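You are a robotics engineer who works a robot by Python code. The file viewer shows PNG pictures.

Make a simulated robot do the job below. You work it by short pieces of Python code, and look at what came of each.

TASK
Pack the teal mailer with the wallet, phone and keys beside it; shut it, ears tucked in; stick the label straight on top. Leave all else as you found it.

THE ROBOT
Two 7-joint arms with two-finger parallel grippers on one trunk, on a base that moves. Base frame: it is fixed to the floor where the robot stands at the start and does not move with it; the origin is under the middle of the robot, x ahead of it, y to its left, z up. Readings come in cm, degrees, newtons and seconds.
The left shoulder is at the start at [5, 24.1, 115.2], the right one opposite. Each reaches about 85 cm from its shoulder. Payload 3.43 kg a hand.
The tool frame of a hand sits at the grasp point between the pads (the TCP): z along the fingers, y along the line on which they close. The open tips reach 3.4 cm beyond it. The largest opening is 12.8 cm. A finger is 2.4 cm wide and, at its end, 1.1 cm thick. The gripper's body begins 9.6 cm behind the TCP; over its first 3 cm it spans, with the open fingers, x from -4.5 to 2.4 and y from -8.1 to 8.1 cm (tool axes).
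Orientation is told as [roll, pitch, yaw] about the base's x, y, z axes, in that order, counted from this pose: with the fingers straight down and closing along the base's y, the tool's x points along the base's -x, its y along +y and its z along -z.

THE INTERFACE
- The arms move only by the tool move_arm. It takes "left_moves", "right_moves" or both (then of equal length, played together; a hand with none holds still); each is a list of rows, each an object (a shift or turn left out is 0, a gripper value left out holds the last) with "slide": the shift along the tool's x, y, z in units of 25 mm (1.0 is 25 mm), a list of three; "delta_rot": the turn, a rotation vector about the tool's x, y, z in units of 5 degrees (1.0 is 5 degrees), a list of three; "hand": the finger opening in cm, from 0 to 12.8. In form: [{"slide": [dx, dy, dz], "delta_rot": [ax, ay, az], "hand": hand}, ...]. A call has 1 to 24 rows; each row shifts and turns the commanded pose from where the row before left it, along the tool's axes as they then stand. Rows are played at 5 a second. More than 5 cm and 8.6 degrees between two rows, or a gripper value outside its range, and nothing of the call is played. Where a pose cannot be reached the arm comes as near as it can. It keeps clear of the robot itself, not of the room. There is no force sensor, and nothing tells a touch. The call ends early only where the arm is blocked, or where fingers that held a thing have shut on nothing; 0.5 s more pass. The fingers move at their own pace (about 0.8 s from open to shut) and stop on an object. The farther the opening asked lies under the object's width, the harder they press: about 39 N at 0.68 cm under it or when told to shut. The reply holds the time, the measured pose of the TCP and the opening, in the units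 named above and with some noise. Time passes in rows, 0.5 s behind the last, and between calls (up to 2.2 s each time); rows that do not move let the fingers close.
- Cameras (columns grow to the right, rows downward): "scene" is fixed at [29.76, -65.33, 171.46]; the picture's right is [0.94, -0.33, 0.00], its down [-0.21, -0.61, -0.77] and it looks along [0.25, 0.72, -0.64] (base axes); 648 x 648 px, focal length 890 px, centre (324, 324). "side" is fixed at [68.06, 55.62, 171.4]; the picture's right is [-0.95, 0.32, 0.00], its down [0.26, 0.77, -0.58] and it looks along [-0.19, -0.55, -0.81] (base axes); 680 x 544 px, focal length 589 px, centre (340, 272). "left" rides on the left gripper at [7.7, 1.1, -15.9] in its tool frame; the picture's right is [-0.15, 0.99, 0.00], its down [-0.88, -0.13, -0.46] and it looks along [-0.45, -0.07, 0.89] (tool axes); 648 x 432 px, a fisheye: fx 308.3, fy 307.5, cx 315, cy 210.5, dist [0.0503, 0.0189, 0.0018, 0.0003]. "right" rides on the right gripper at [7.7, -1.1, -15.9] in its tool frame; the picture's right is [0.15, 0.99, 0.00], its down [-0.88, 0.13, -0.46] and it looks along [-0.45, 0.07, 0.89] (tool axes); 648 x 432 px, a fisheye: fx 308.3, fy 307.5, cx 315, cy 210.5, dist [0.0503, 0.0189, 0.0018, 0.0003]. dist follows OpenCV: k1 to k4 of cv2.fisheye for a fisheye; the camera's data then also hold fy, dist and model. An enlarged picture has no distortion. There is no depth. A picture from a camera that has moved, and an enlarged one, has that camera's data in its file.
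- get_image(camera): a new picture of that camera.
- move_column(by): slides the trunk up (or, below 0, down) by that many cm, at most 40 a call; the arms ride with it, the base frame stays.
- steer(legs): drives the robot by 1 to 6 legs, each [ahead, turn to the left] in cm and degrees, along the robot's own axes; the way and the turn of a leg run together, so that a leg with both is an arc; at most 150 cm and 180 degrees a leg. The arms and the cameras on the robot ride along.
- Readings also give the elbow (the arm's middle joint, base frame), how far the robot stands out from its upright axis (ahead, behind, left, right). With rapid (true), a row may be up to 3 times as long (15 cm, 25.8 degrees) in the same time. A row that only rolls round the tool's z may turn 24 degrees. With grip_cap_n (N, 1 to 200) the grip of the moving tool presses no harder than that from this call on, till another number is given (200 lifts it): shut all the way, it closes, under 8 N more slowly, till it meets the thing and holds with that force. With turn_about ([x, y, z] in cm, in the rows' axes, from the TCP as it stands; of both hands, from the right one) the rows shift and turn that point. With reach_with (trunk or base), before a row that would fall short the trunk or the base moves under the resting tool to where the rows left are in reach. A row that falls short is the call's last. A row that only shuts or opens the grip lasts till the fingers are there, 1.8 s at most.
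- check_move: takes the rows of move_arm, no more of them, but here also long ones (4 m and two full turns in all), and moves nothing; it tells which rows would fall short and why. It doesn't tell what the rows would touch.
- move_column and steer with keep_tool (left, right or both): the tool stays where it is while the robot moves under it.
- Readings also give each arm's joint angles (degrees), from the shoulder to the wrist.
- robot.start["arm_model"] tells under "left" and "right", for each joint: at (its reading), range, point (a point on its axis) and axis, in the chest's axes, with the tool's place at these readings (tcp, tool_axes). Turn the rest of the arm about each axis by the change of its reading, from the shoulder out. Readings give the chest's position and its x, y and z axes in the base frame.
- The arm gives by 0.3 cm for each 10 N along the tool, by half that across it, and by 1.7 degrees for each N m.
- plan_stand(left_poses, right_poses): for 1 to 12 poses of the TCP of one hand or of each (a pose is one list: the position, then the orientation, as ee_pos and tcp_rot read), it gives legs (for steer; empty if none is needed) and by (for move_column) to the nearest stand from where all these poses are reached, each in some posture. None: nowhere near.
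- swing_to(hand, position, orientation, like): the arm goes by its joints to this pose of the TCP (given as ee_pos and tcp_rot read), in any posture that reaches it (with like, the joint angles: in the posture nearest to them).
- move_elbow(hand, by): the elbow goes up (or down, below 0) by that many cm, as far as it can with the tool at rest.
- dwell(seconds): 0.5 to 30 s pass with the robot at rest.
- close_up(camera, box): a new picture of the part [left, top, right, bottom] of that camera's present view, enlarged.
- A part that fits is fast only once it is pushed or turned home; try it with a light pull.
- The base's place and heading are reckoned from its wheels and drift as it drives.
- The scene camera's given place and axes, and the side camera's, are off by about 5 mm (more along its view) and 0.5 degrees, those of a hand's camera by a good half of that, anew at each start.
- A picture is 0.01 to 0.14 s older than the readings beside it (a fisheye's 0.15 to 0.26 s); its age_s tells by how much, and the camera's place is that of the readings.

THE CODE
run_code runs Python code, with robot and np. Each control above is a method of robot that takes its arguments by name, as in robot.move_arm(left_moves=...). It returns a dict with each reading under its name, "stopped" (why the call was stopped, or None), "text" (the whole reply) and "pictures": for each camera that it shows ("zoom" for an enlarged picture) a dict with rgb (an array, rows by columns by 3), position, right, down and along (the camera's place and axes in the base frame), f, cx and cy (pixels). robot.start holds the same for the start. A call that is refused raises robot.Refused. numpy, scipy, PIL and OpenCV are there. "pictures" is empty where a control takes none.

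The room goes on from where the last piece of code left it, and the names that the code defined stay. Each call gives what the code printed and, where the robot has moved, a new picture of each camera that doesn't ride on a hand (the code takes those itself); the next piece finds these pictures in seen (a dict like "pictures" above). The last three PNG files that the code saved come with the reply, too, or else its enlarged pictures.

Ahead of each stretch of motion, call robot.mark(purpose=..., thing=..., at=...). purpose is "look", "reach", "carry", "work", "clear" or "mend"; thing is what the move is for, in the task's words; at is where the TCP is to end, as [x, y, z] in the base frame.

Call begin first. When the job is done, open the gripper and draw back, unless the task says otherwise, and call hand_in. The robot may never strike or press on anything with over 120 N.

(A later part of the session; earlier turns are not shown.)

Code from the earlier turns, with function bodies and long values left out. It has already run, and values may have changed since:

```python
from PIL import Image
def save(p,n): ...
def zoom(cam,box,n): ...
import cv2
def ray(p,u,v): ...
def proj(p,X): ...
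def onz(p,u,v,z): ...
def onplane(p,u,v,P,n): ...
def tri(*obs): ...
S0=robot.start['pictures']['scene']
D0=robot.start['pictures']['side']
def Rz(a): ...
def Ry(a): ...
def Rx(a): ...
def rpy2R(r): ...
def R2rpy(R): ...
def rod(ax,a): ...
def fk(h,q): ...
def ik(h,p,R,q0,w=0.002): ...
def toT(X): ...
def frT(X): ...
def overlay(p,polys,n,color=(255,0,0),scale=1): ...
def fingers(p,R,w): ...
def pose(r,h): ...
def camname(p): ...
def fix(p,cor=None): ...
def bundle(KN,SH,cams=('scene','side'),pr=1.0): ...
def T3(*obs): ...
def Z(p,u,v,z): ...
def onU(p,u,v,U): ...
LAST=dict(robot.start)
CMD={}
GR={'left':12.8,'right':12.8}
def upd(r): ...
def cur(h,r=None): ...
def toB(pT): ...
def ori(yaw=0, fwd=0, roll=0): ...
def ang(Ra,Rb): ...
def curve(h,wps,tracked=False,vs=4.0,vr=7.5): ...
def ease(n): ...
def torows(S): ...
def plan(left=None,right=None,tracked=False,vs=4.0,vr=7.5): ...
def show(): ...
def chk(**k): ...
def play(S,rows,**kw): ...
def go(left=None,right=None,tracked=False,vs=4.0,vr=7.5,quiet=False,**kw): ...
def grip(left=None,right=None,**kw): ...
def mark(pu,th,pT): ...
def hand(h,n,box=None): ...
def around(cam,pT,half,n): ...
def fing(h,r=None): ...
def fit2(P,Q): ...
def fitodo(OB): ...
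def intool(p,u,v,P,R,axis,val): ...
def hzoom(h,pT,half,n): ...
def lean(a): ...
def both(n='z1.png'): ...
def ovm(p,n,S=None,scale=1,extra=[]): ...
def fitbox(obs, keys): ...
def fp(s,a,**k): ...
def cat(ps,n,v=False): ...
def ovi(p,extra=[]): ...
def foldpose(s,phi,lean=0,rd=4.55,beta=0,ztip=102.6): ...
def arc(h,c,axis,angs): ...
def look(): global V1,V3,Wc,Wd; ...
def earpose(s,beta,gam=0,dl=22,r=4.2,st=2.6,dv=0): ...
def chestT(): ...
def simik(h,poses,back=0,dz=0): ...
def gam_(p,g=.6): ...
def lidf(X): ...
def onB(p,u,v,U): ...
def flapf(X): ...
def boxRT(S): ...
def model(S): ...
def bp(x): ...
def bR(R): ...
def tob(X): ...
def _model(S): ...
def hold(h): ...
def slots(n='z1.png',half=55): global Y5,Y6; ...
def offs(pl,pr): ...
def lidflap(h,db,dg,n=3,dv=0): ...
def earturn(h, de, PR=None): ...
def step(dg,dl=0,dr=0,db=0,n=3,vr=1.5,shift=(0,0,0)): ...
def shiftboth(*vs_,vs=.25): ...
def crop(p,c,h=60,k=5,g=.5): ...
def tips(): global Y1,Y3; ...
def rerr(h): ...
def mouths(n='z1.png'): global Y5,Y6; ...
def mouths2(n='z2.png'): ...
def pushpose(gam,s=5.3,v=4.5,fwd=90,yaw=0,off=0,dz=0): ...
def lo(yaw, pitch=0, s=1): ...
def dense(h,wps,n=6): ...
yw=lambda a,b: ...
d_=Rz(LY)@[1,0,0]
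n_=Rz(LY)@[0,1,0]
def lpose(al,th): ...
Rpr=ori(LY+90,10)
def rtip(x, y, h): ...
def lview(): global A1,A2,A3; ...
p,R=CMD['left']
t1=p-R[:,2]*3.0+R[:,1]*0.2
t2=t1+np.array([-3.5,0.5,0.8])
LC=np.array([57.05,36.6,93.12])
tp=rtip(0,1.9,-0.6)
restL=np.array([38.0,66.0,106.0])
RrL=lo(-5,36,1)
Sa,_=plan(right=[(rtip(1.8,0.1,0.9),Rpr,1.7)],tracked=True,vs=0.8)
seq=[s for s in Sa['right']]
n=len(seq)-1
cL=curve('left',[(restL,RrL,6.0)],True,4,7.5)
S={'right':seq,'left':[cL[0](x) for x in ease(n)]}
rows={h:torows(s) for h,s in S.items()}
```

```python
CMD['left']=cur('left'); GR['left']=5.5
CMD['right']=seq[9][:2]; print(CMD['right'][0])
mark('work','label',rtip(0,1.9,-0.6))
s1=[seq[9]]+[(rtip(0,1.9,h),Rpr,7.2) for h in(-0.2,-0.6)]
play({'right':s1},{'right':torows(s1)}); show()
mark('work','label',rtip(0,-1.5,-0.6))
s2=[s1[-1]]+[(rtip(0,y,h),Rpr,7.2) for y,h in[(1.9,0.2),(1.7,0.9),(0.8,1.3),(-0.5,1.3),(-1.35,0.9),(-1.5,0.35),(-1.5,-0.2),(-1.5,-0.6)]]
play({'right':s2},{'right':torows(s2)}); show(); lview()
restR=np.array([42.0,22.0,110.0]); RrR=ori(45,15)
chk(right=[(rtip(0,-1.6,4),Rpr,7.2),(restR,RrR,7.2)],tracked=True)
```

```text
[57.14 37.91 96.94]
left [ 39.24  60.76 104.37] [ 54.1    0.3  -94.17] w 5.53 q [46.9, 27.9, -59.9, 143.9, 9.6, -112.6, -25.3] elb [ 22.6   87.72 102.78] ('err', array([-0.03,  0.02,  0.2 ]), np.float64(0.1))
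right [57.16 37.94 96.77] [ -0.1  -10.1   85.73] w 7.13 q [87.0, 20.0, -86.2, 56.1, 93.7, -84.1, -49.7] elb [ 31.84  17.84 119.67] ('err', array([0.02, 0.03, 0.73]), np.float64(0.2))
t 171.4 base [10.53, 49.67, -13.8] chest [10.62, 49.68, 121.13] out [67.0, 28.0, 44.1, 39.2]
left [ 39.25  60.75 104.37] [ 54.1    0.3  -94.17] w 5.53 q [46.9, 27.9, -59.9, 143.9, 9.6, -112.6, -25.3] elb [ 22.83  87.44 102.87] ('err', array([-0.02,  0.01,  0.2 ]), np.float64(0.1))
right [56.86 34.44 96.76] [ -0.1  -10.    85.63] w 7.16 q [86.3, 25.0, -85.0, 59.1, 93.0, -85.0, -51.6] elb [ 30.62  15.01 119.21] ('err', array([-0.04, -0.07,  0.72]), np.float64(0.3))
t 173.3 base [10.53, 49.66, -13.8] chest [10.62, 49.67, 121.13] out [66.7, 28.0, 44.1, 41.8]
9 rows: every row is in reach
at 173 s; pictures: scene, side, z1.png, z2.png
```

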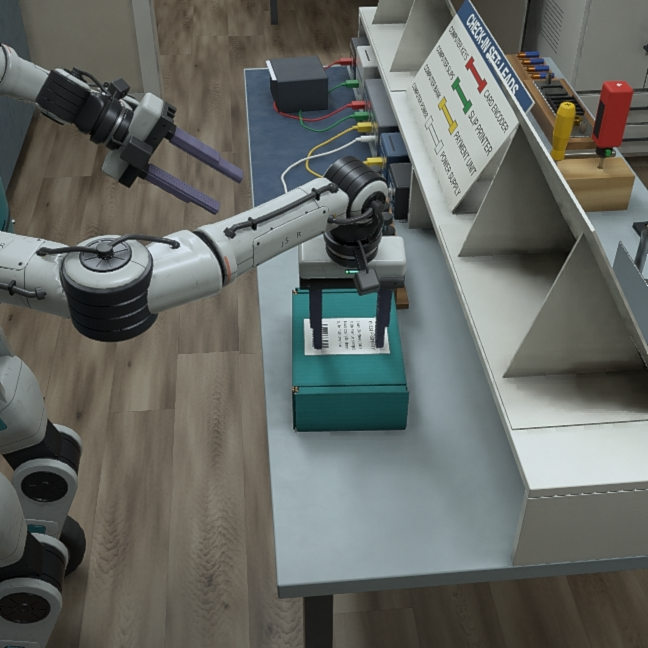

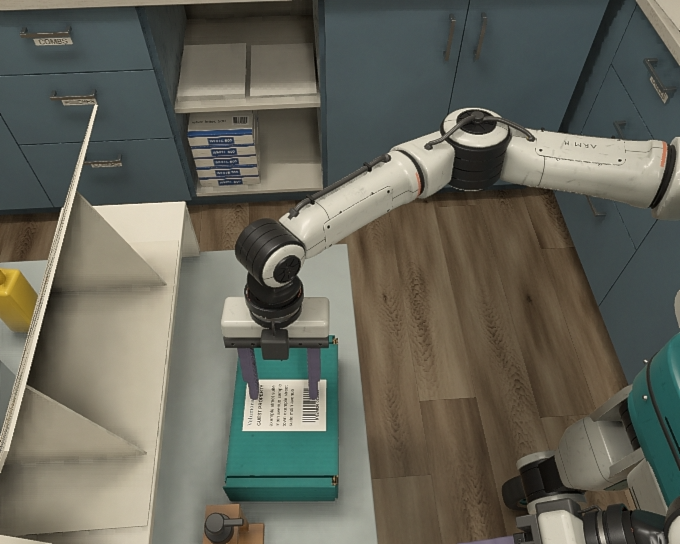

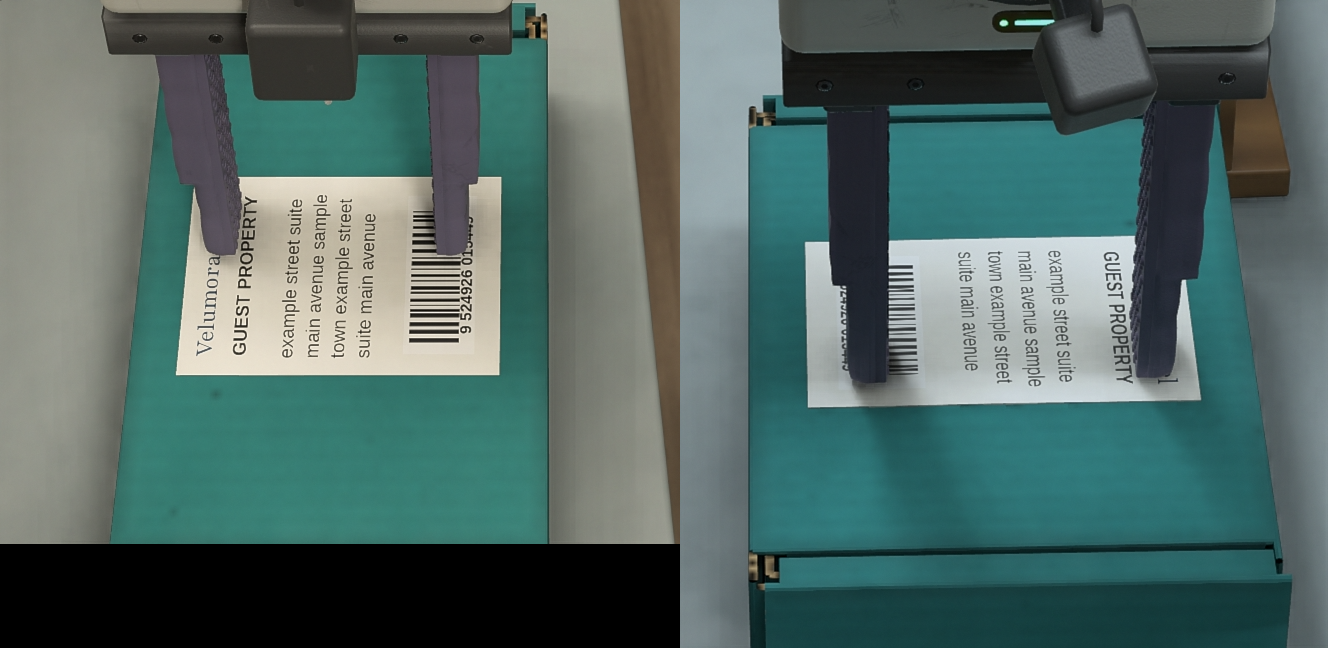

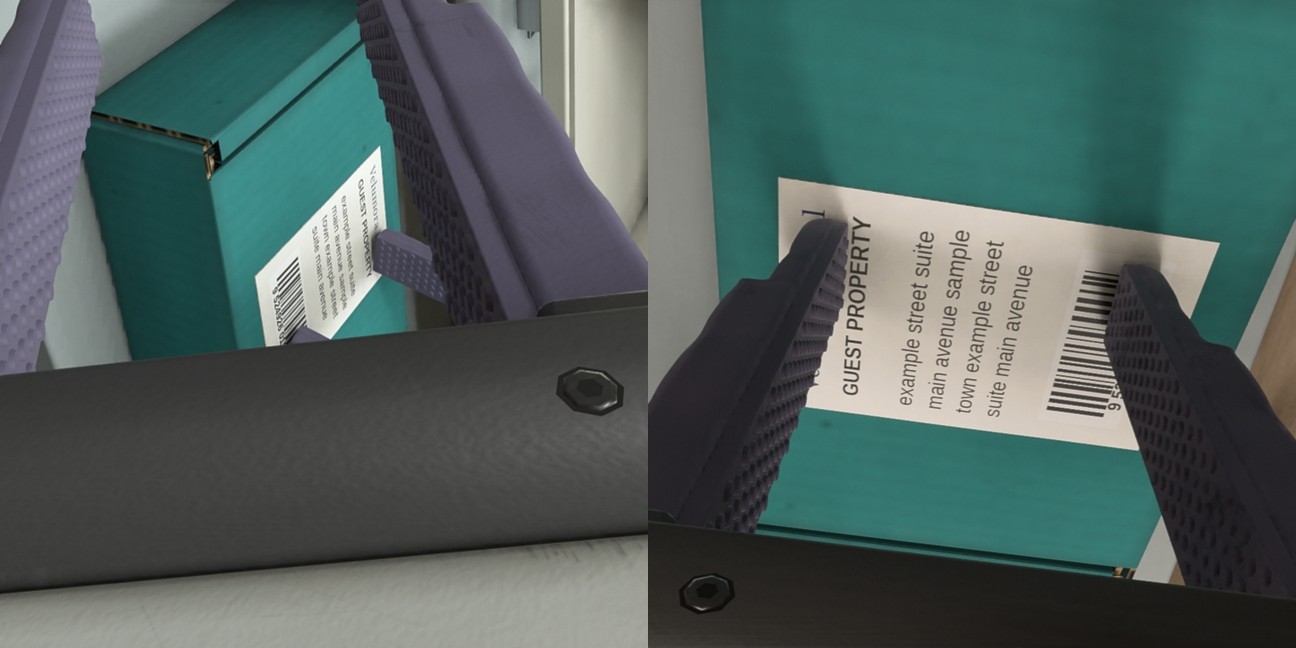

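```python
B0=around('scene',LC-4*d_-3.2*n_,24,'/tmp/a.jpg')
mark('clear','label',restR)
go(right=[(rtip(0,-1.7,4),Rpr,7.2)],tracked=True,vs=1.8)
lview()
B1=around('scene',LC-4*d_-3.2*n_,24,'/tmp/a.jpg'); cat([B0['rgb'],B1['rgb']],'z3.png')
```

```text
left [ 39.32  60.66 104.36] [ 54.1    0.3  -94.07] w 5.53 q [46.8, 28.0, -60.0, 143.9, 9.5, -112.5, -25.2] elb [ 22.44  87.55 102.45] ('err', array([ 0.05, -0.08,  0.19]), np.float64(0.1))
right [ 56.9   34.34 100.76] [  0.   -10.    85.73] w 7.16 q [90.3, 25.0, -84.8, 59.1, 95.2, -88.5, -51.2] elb [ 30.91  15.25 121.76] ('err', array([0.02, 0.03, 0.12]), np.float64(0.2))
t 174.5 base [10.53, 49.67, -13.8] chest [10.74, 49.63, 121.26] out [66.7, 28.0, 44.1, 41.9]
at 174 s; pictures: scene, side, z1.png, z2.png, z3.png
```

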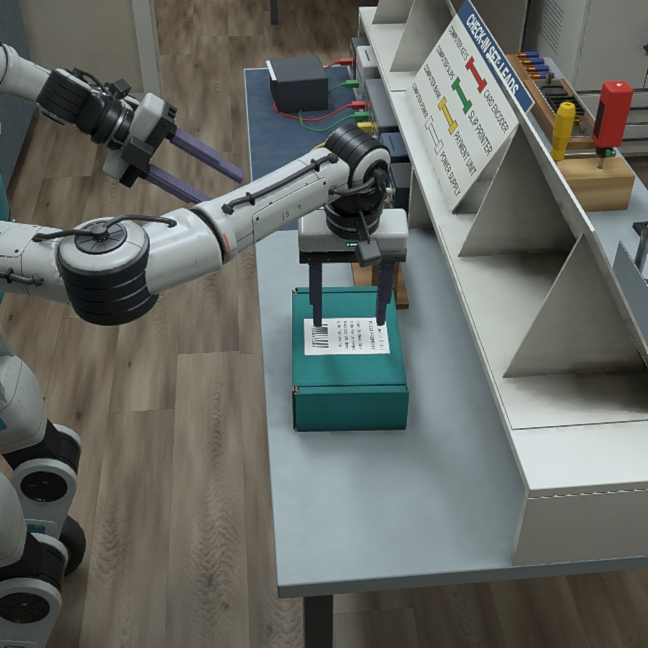

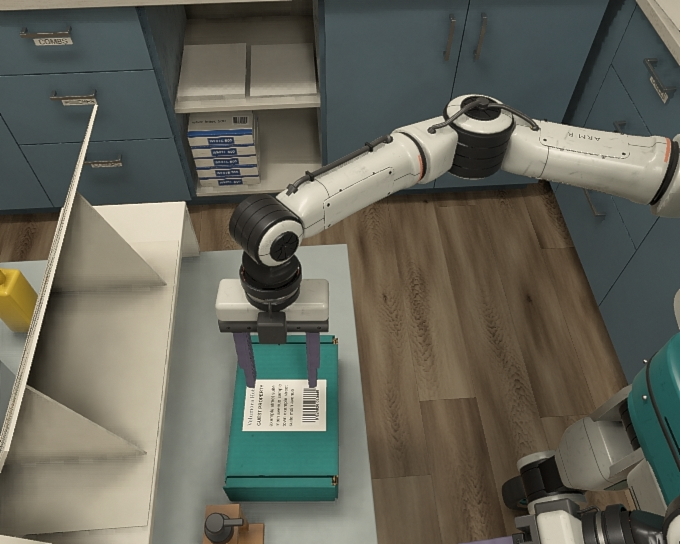

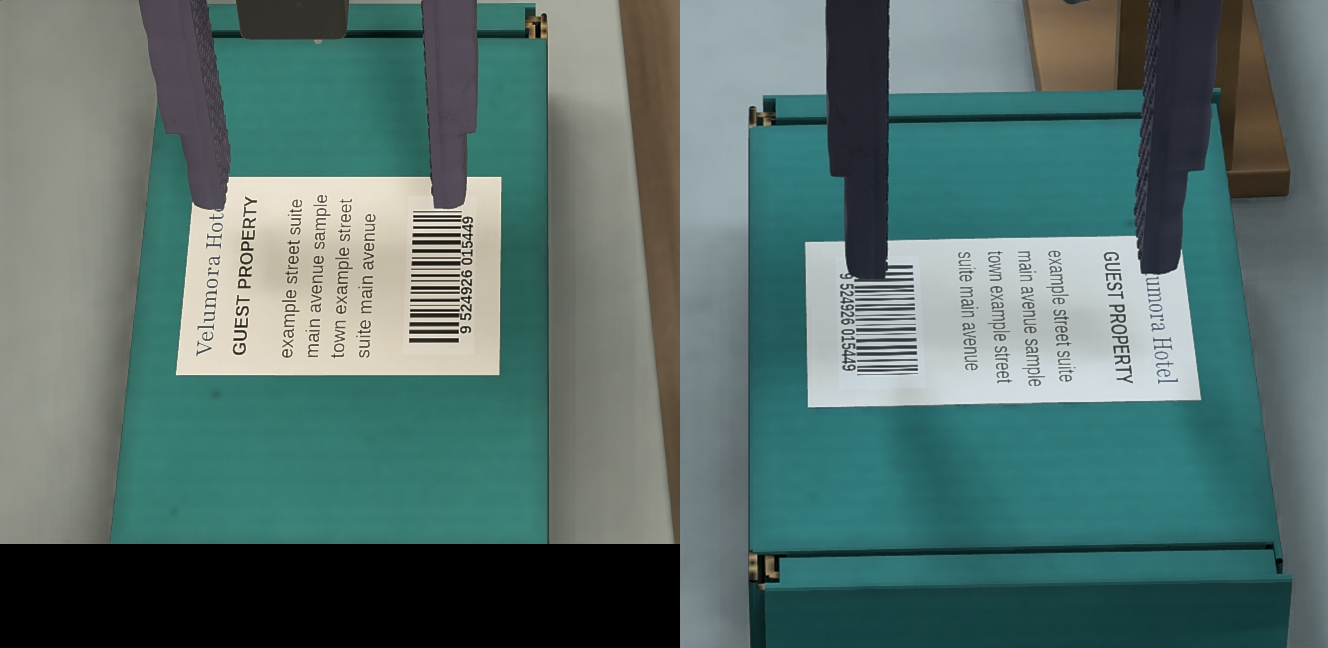

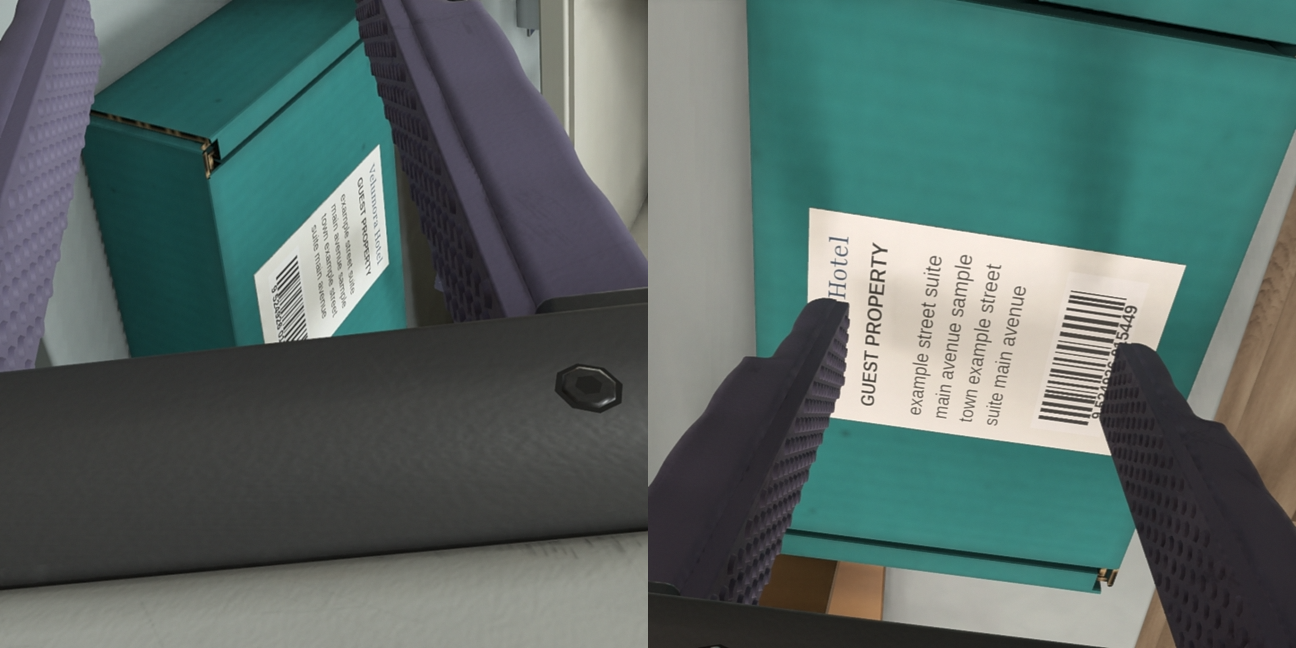

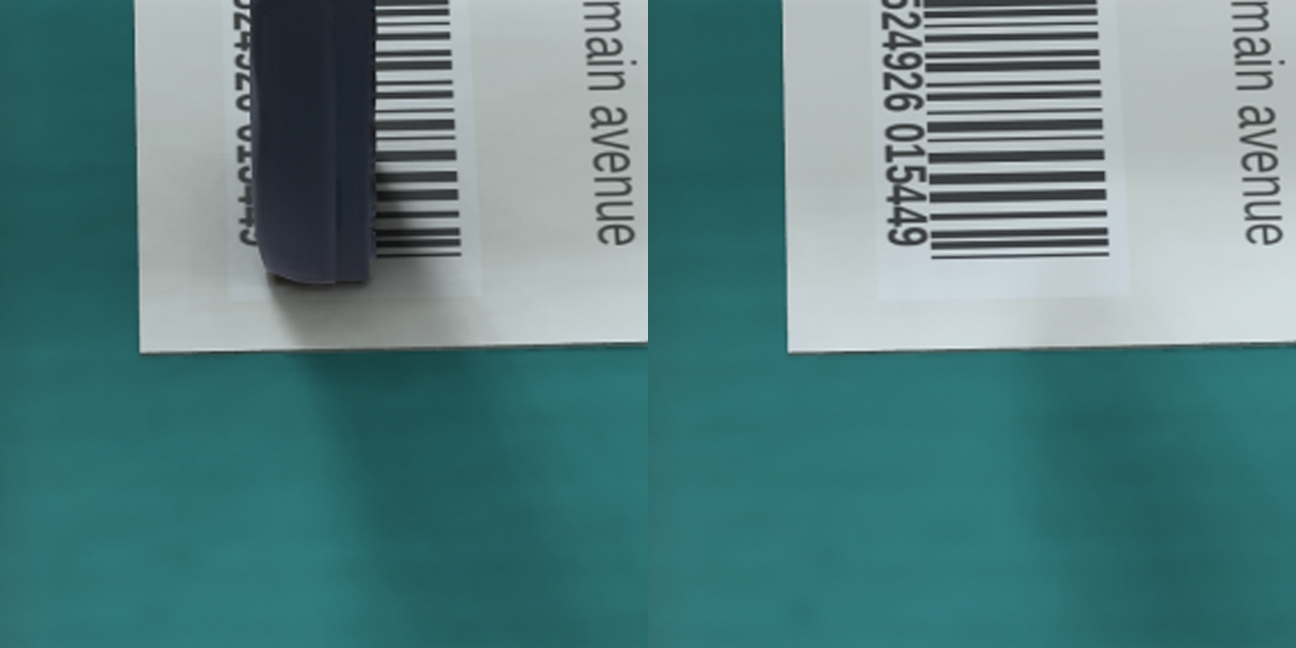

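```python
go(right=[(restR,RrR,7.2)],tracked=True,vs=4.0)
A1=around('side',LC,100,'/tmp/a.jpg'); A2=around('scene',LC-[0,0,2],90,'/tmp/a.jpg')
cat([np.vstack([A1['rgb'],np.zeros((104,680,3))]),A2['rgb']],'z2.png')
for nm,A in(('side',A1),('scene',A2)):
    im=A['rgb'].astype(np.uint8); m=(im.min(2)>150).astype(np.uint8); m=cv2.morphologyEx(m,cv2.MORPH_CLOSE,np.ones((3,3)))
    c0=proj(fix(A),frT(LC)); cs=[c for c in cv2.findContours(m,cv2.RETR_LIST,cv2.CHAIN_APPROX_NONE)[0] if cv2.pointPolygonTest(c,(float(c0[0]),float(c0[1])),False)>0 and cv2.contourArea(c)>8000]
    c=min(cs,key=cv2.contourArea)[:,0]; P=np.array([Z(A,u+.5,v+.5,93.2)[:2] for u,v in c[::2]],np.float32); print(nm,cv2.minAreaRect(P))
tips()
now=robot.get_image(camera='scene')['pictures']['scene']['rgb']; nows=robot.get_image(camera='side')['pictures']['side']['rgb']
top=np.hstack([S0['rgb'],now,np.zeros((648,64,3))]); bot=np.hstack([D0['rgb'],nows])
Image.fromarray(np.vstack([top,bot]).astype(np.uint8)).save('z3.png')
```

```text
left [ 39.33  60.66 104.36] [ 54.1    0.3  -94.07] w 5.53 q [46.9, 28.0, -59.9, 143.9, 9.6, -112.6, -25.3] elb [ 22.67  87.59 102.76] ('err', array([ 0.06, -0.08,  0.19]), np.float64(0.1))
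right [ 41.96  22.09 109.72] [  0.1  -15.3   45.03] w 7.16 q [97.9, 66.1, -78.2, 109.4, 99.5, -91.6, 0.5] elb [ 16.08  -1.28 123.89] ('err', array([-0.04,  0.09, -0.28]), np.float64(0.3))
t 176.3 base [10.53, 49.67, -13.8] chest [10.71, 49.56, 121.19] out [49.9, 28.0, 44.1, 58.2]
side ((56.92592239379883, 36.6877326965332), (7.596538066864014, 11.35057544708252), 85.80147552490234)
scene ((56.90167236328125, 36.741310119628906), (7.599879741668701, 11.358530044555664), 85.8631362915039)
at 176 s; pictures: scene, side, z2.png, z1.png, z3.png
```

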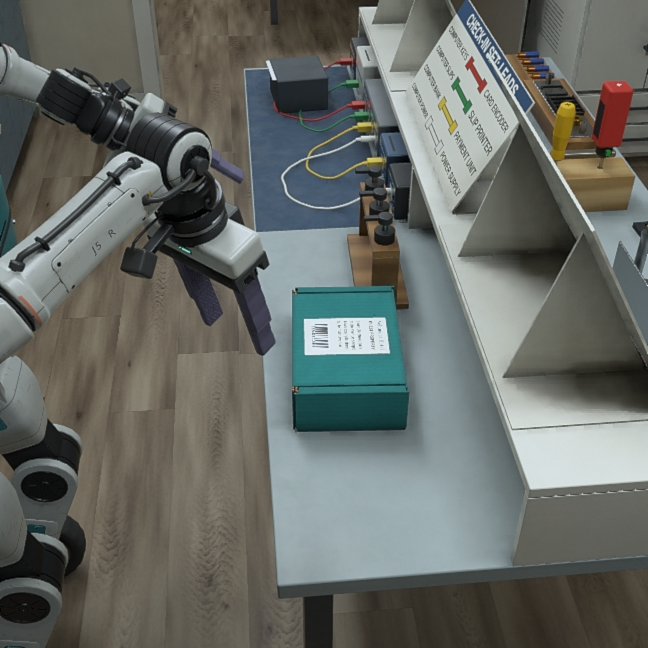

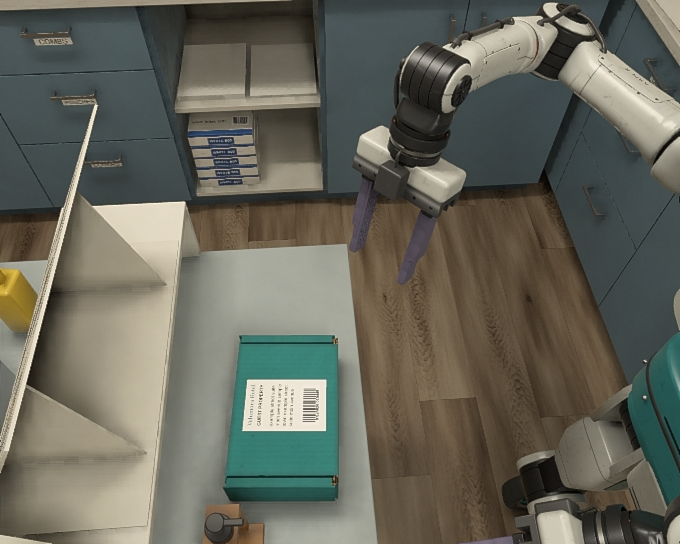

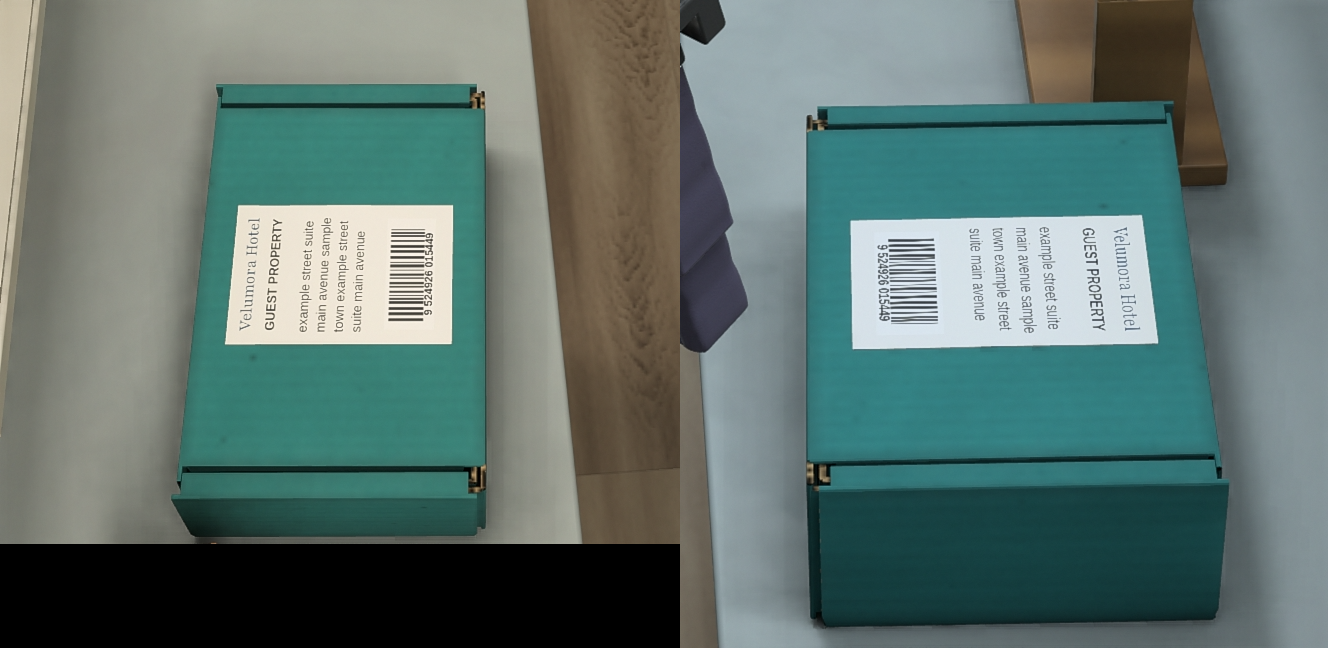

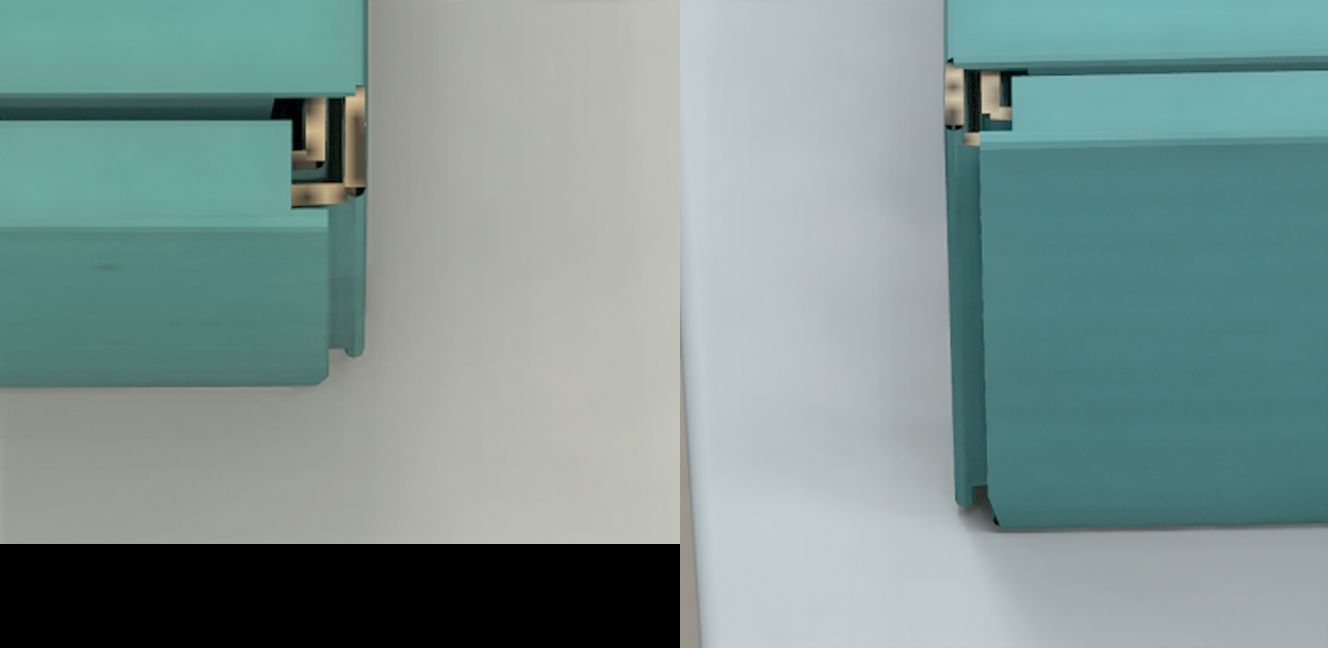

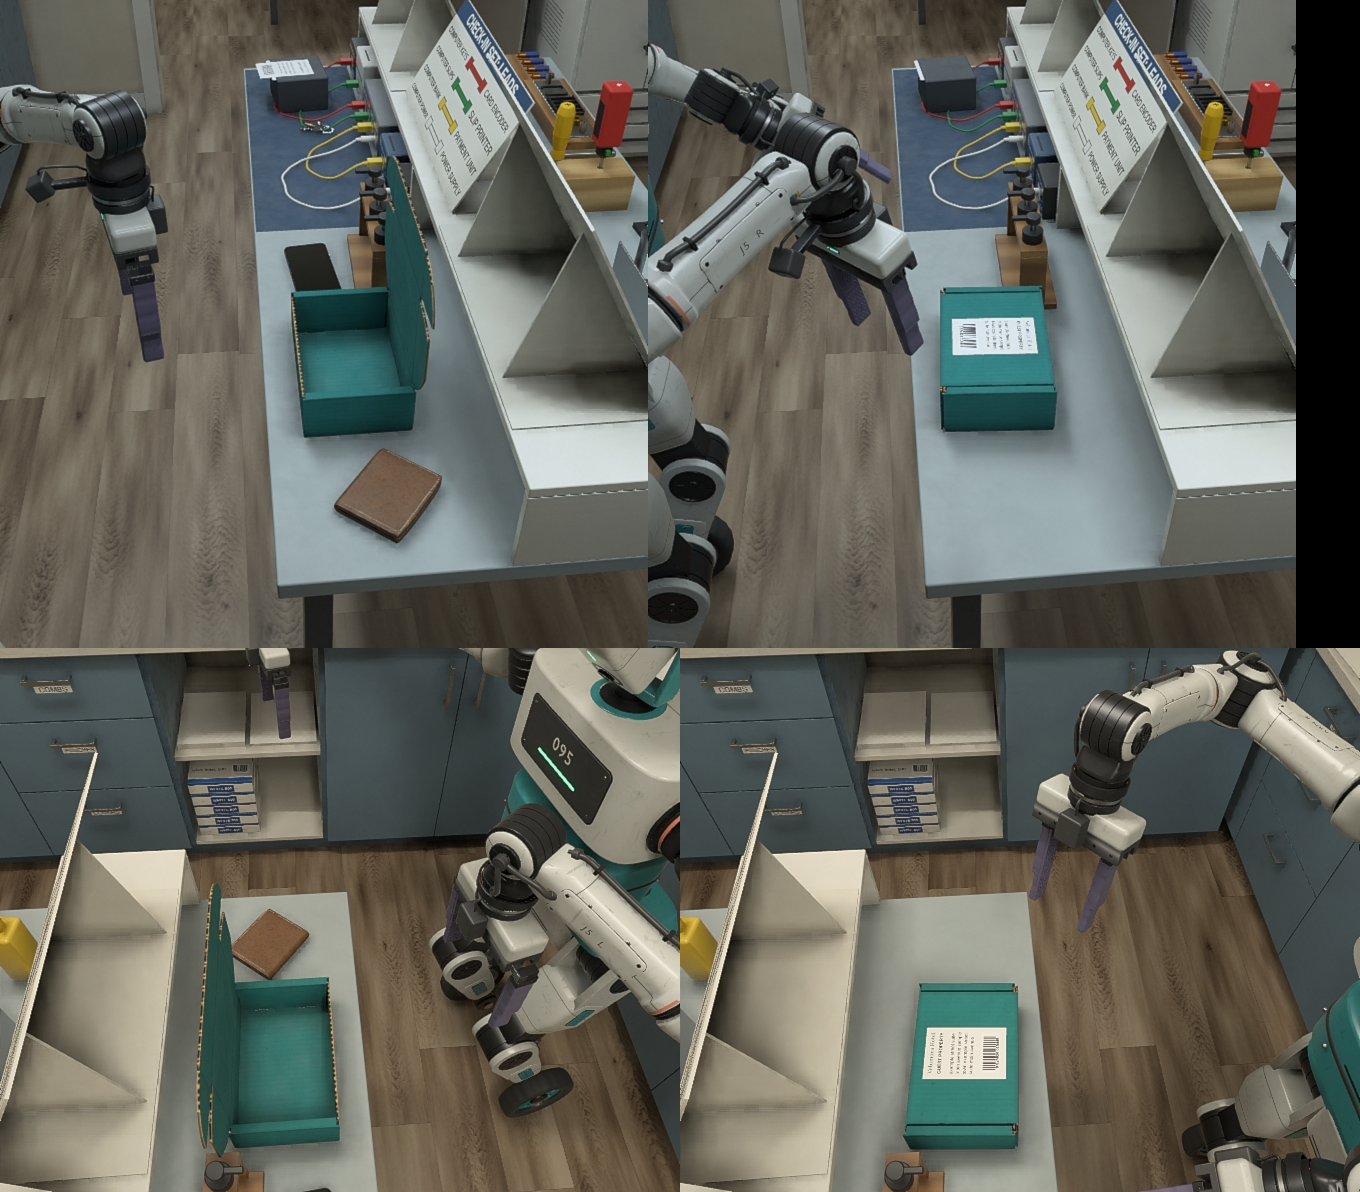

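Request:
hand_in()

```text
Handed in.
```

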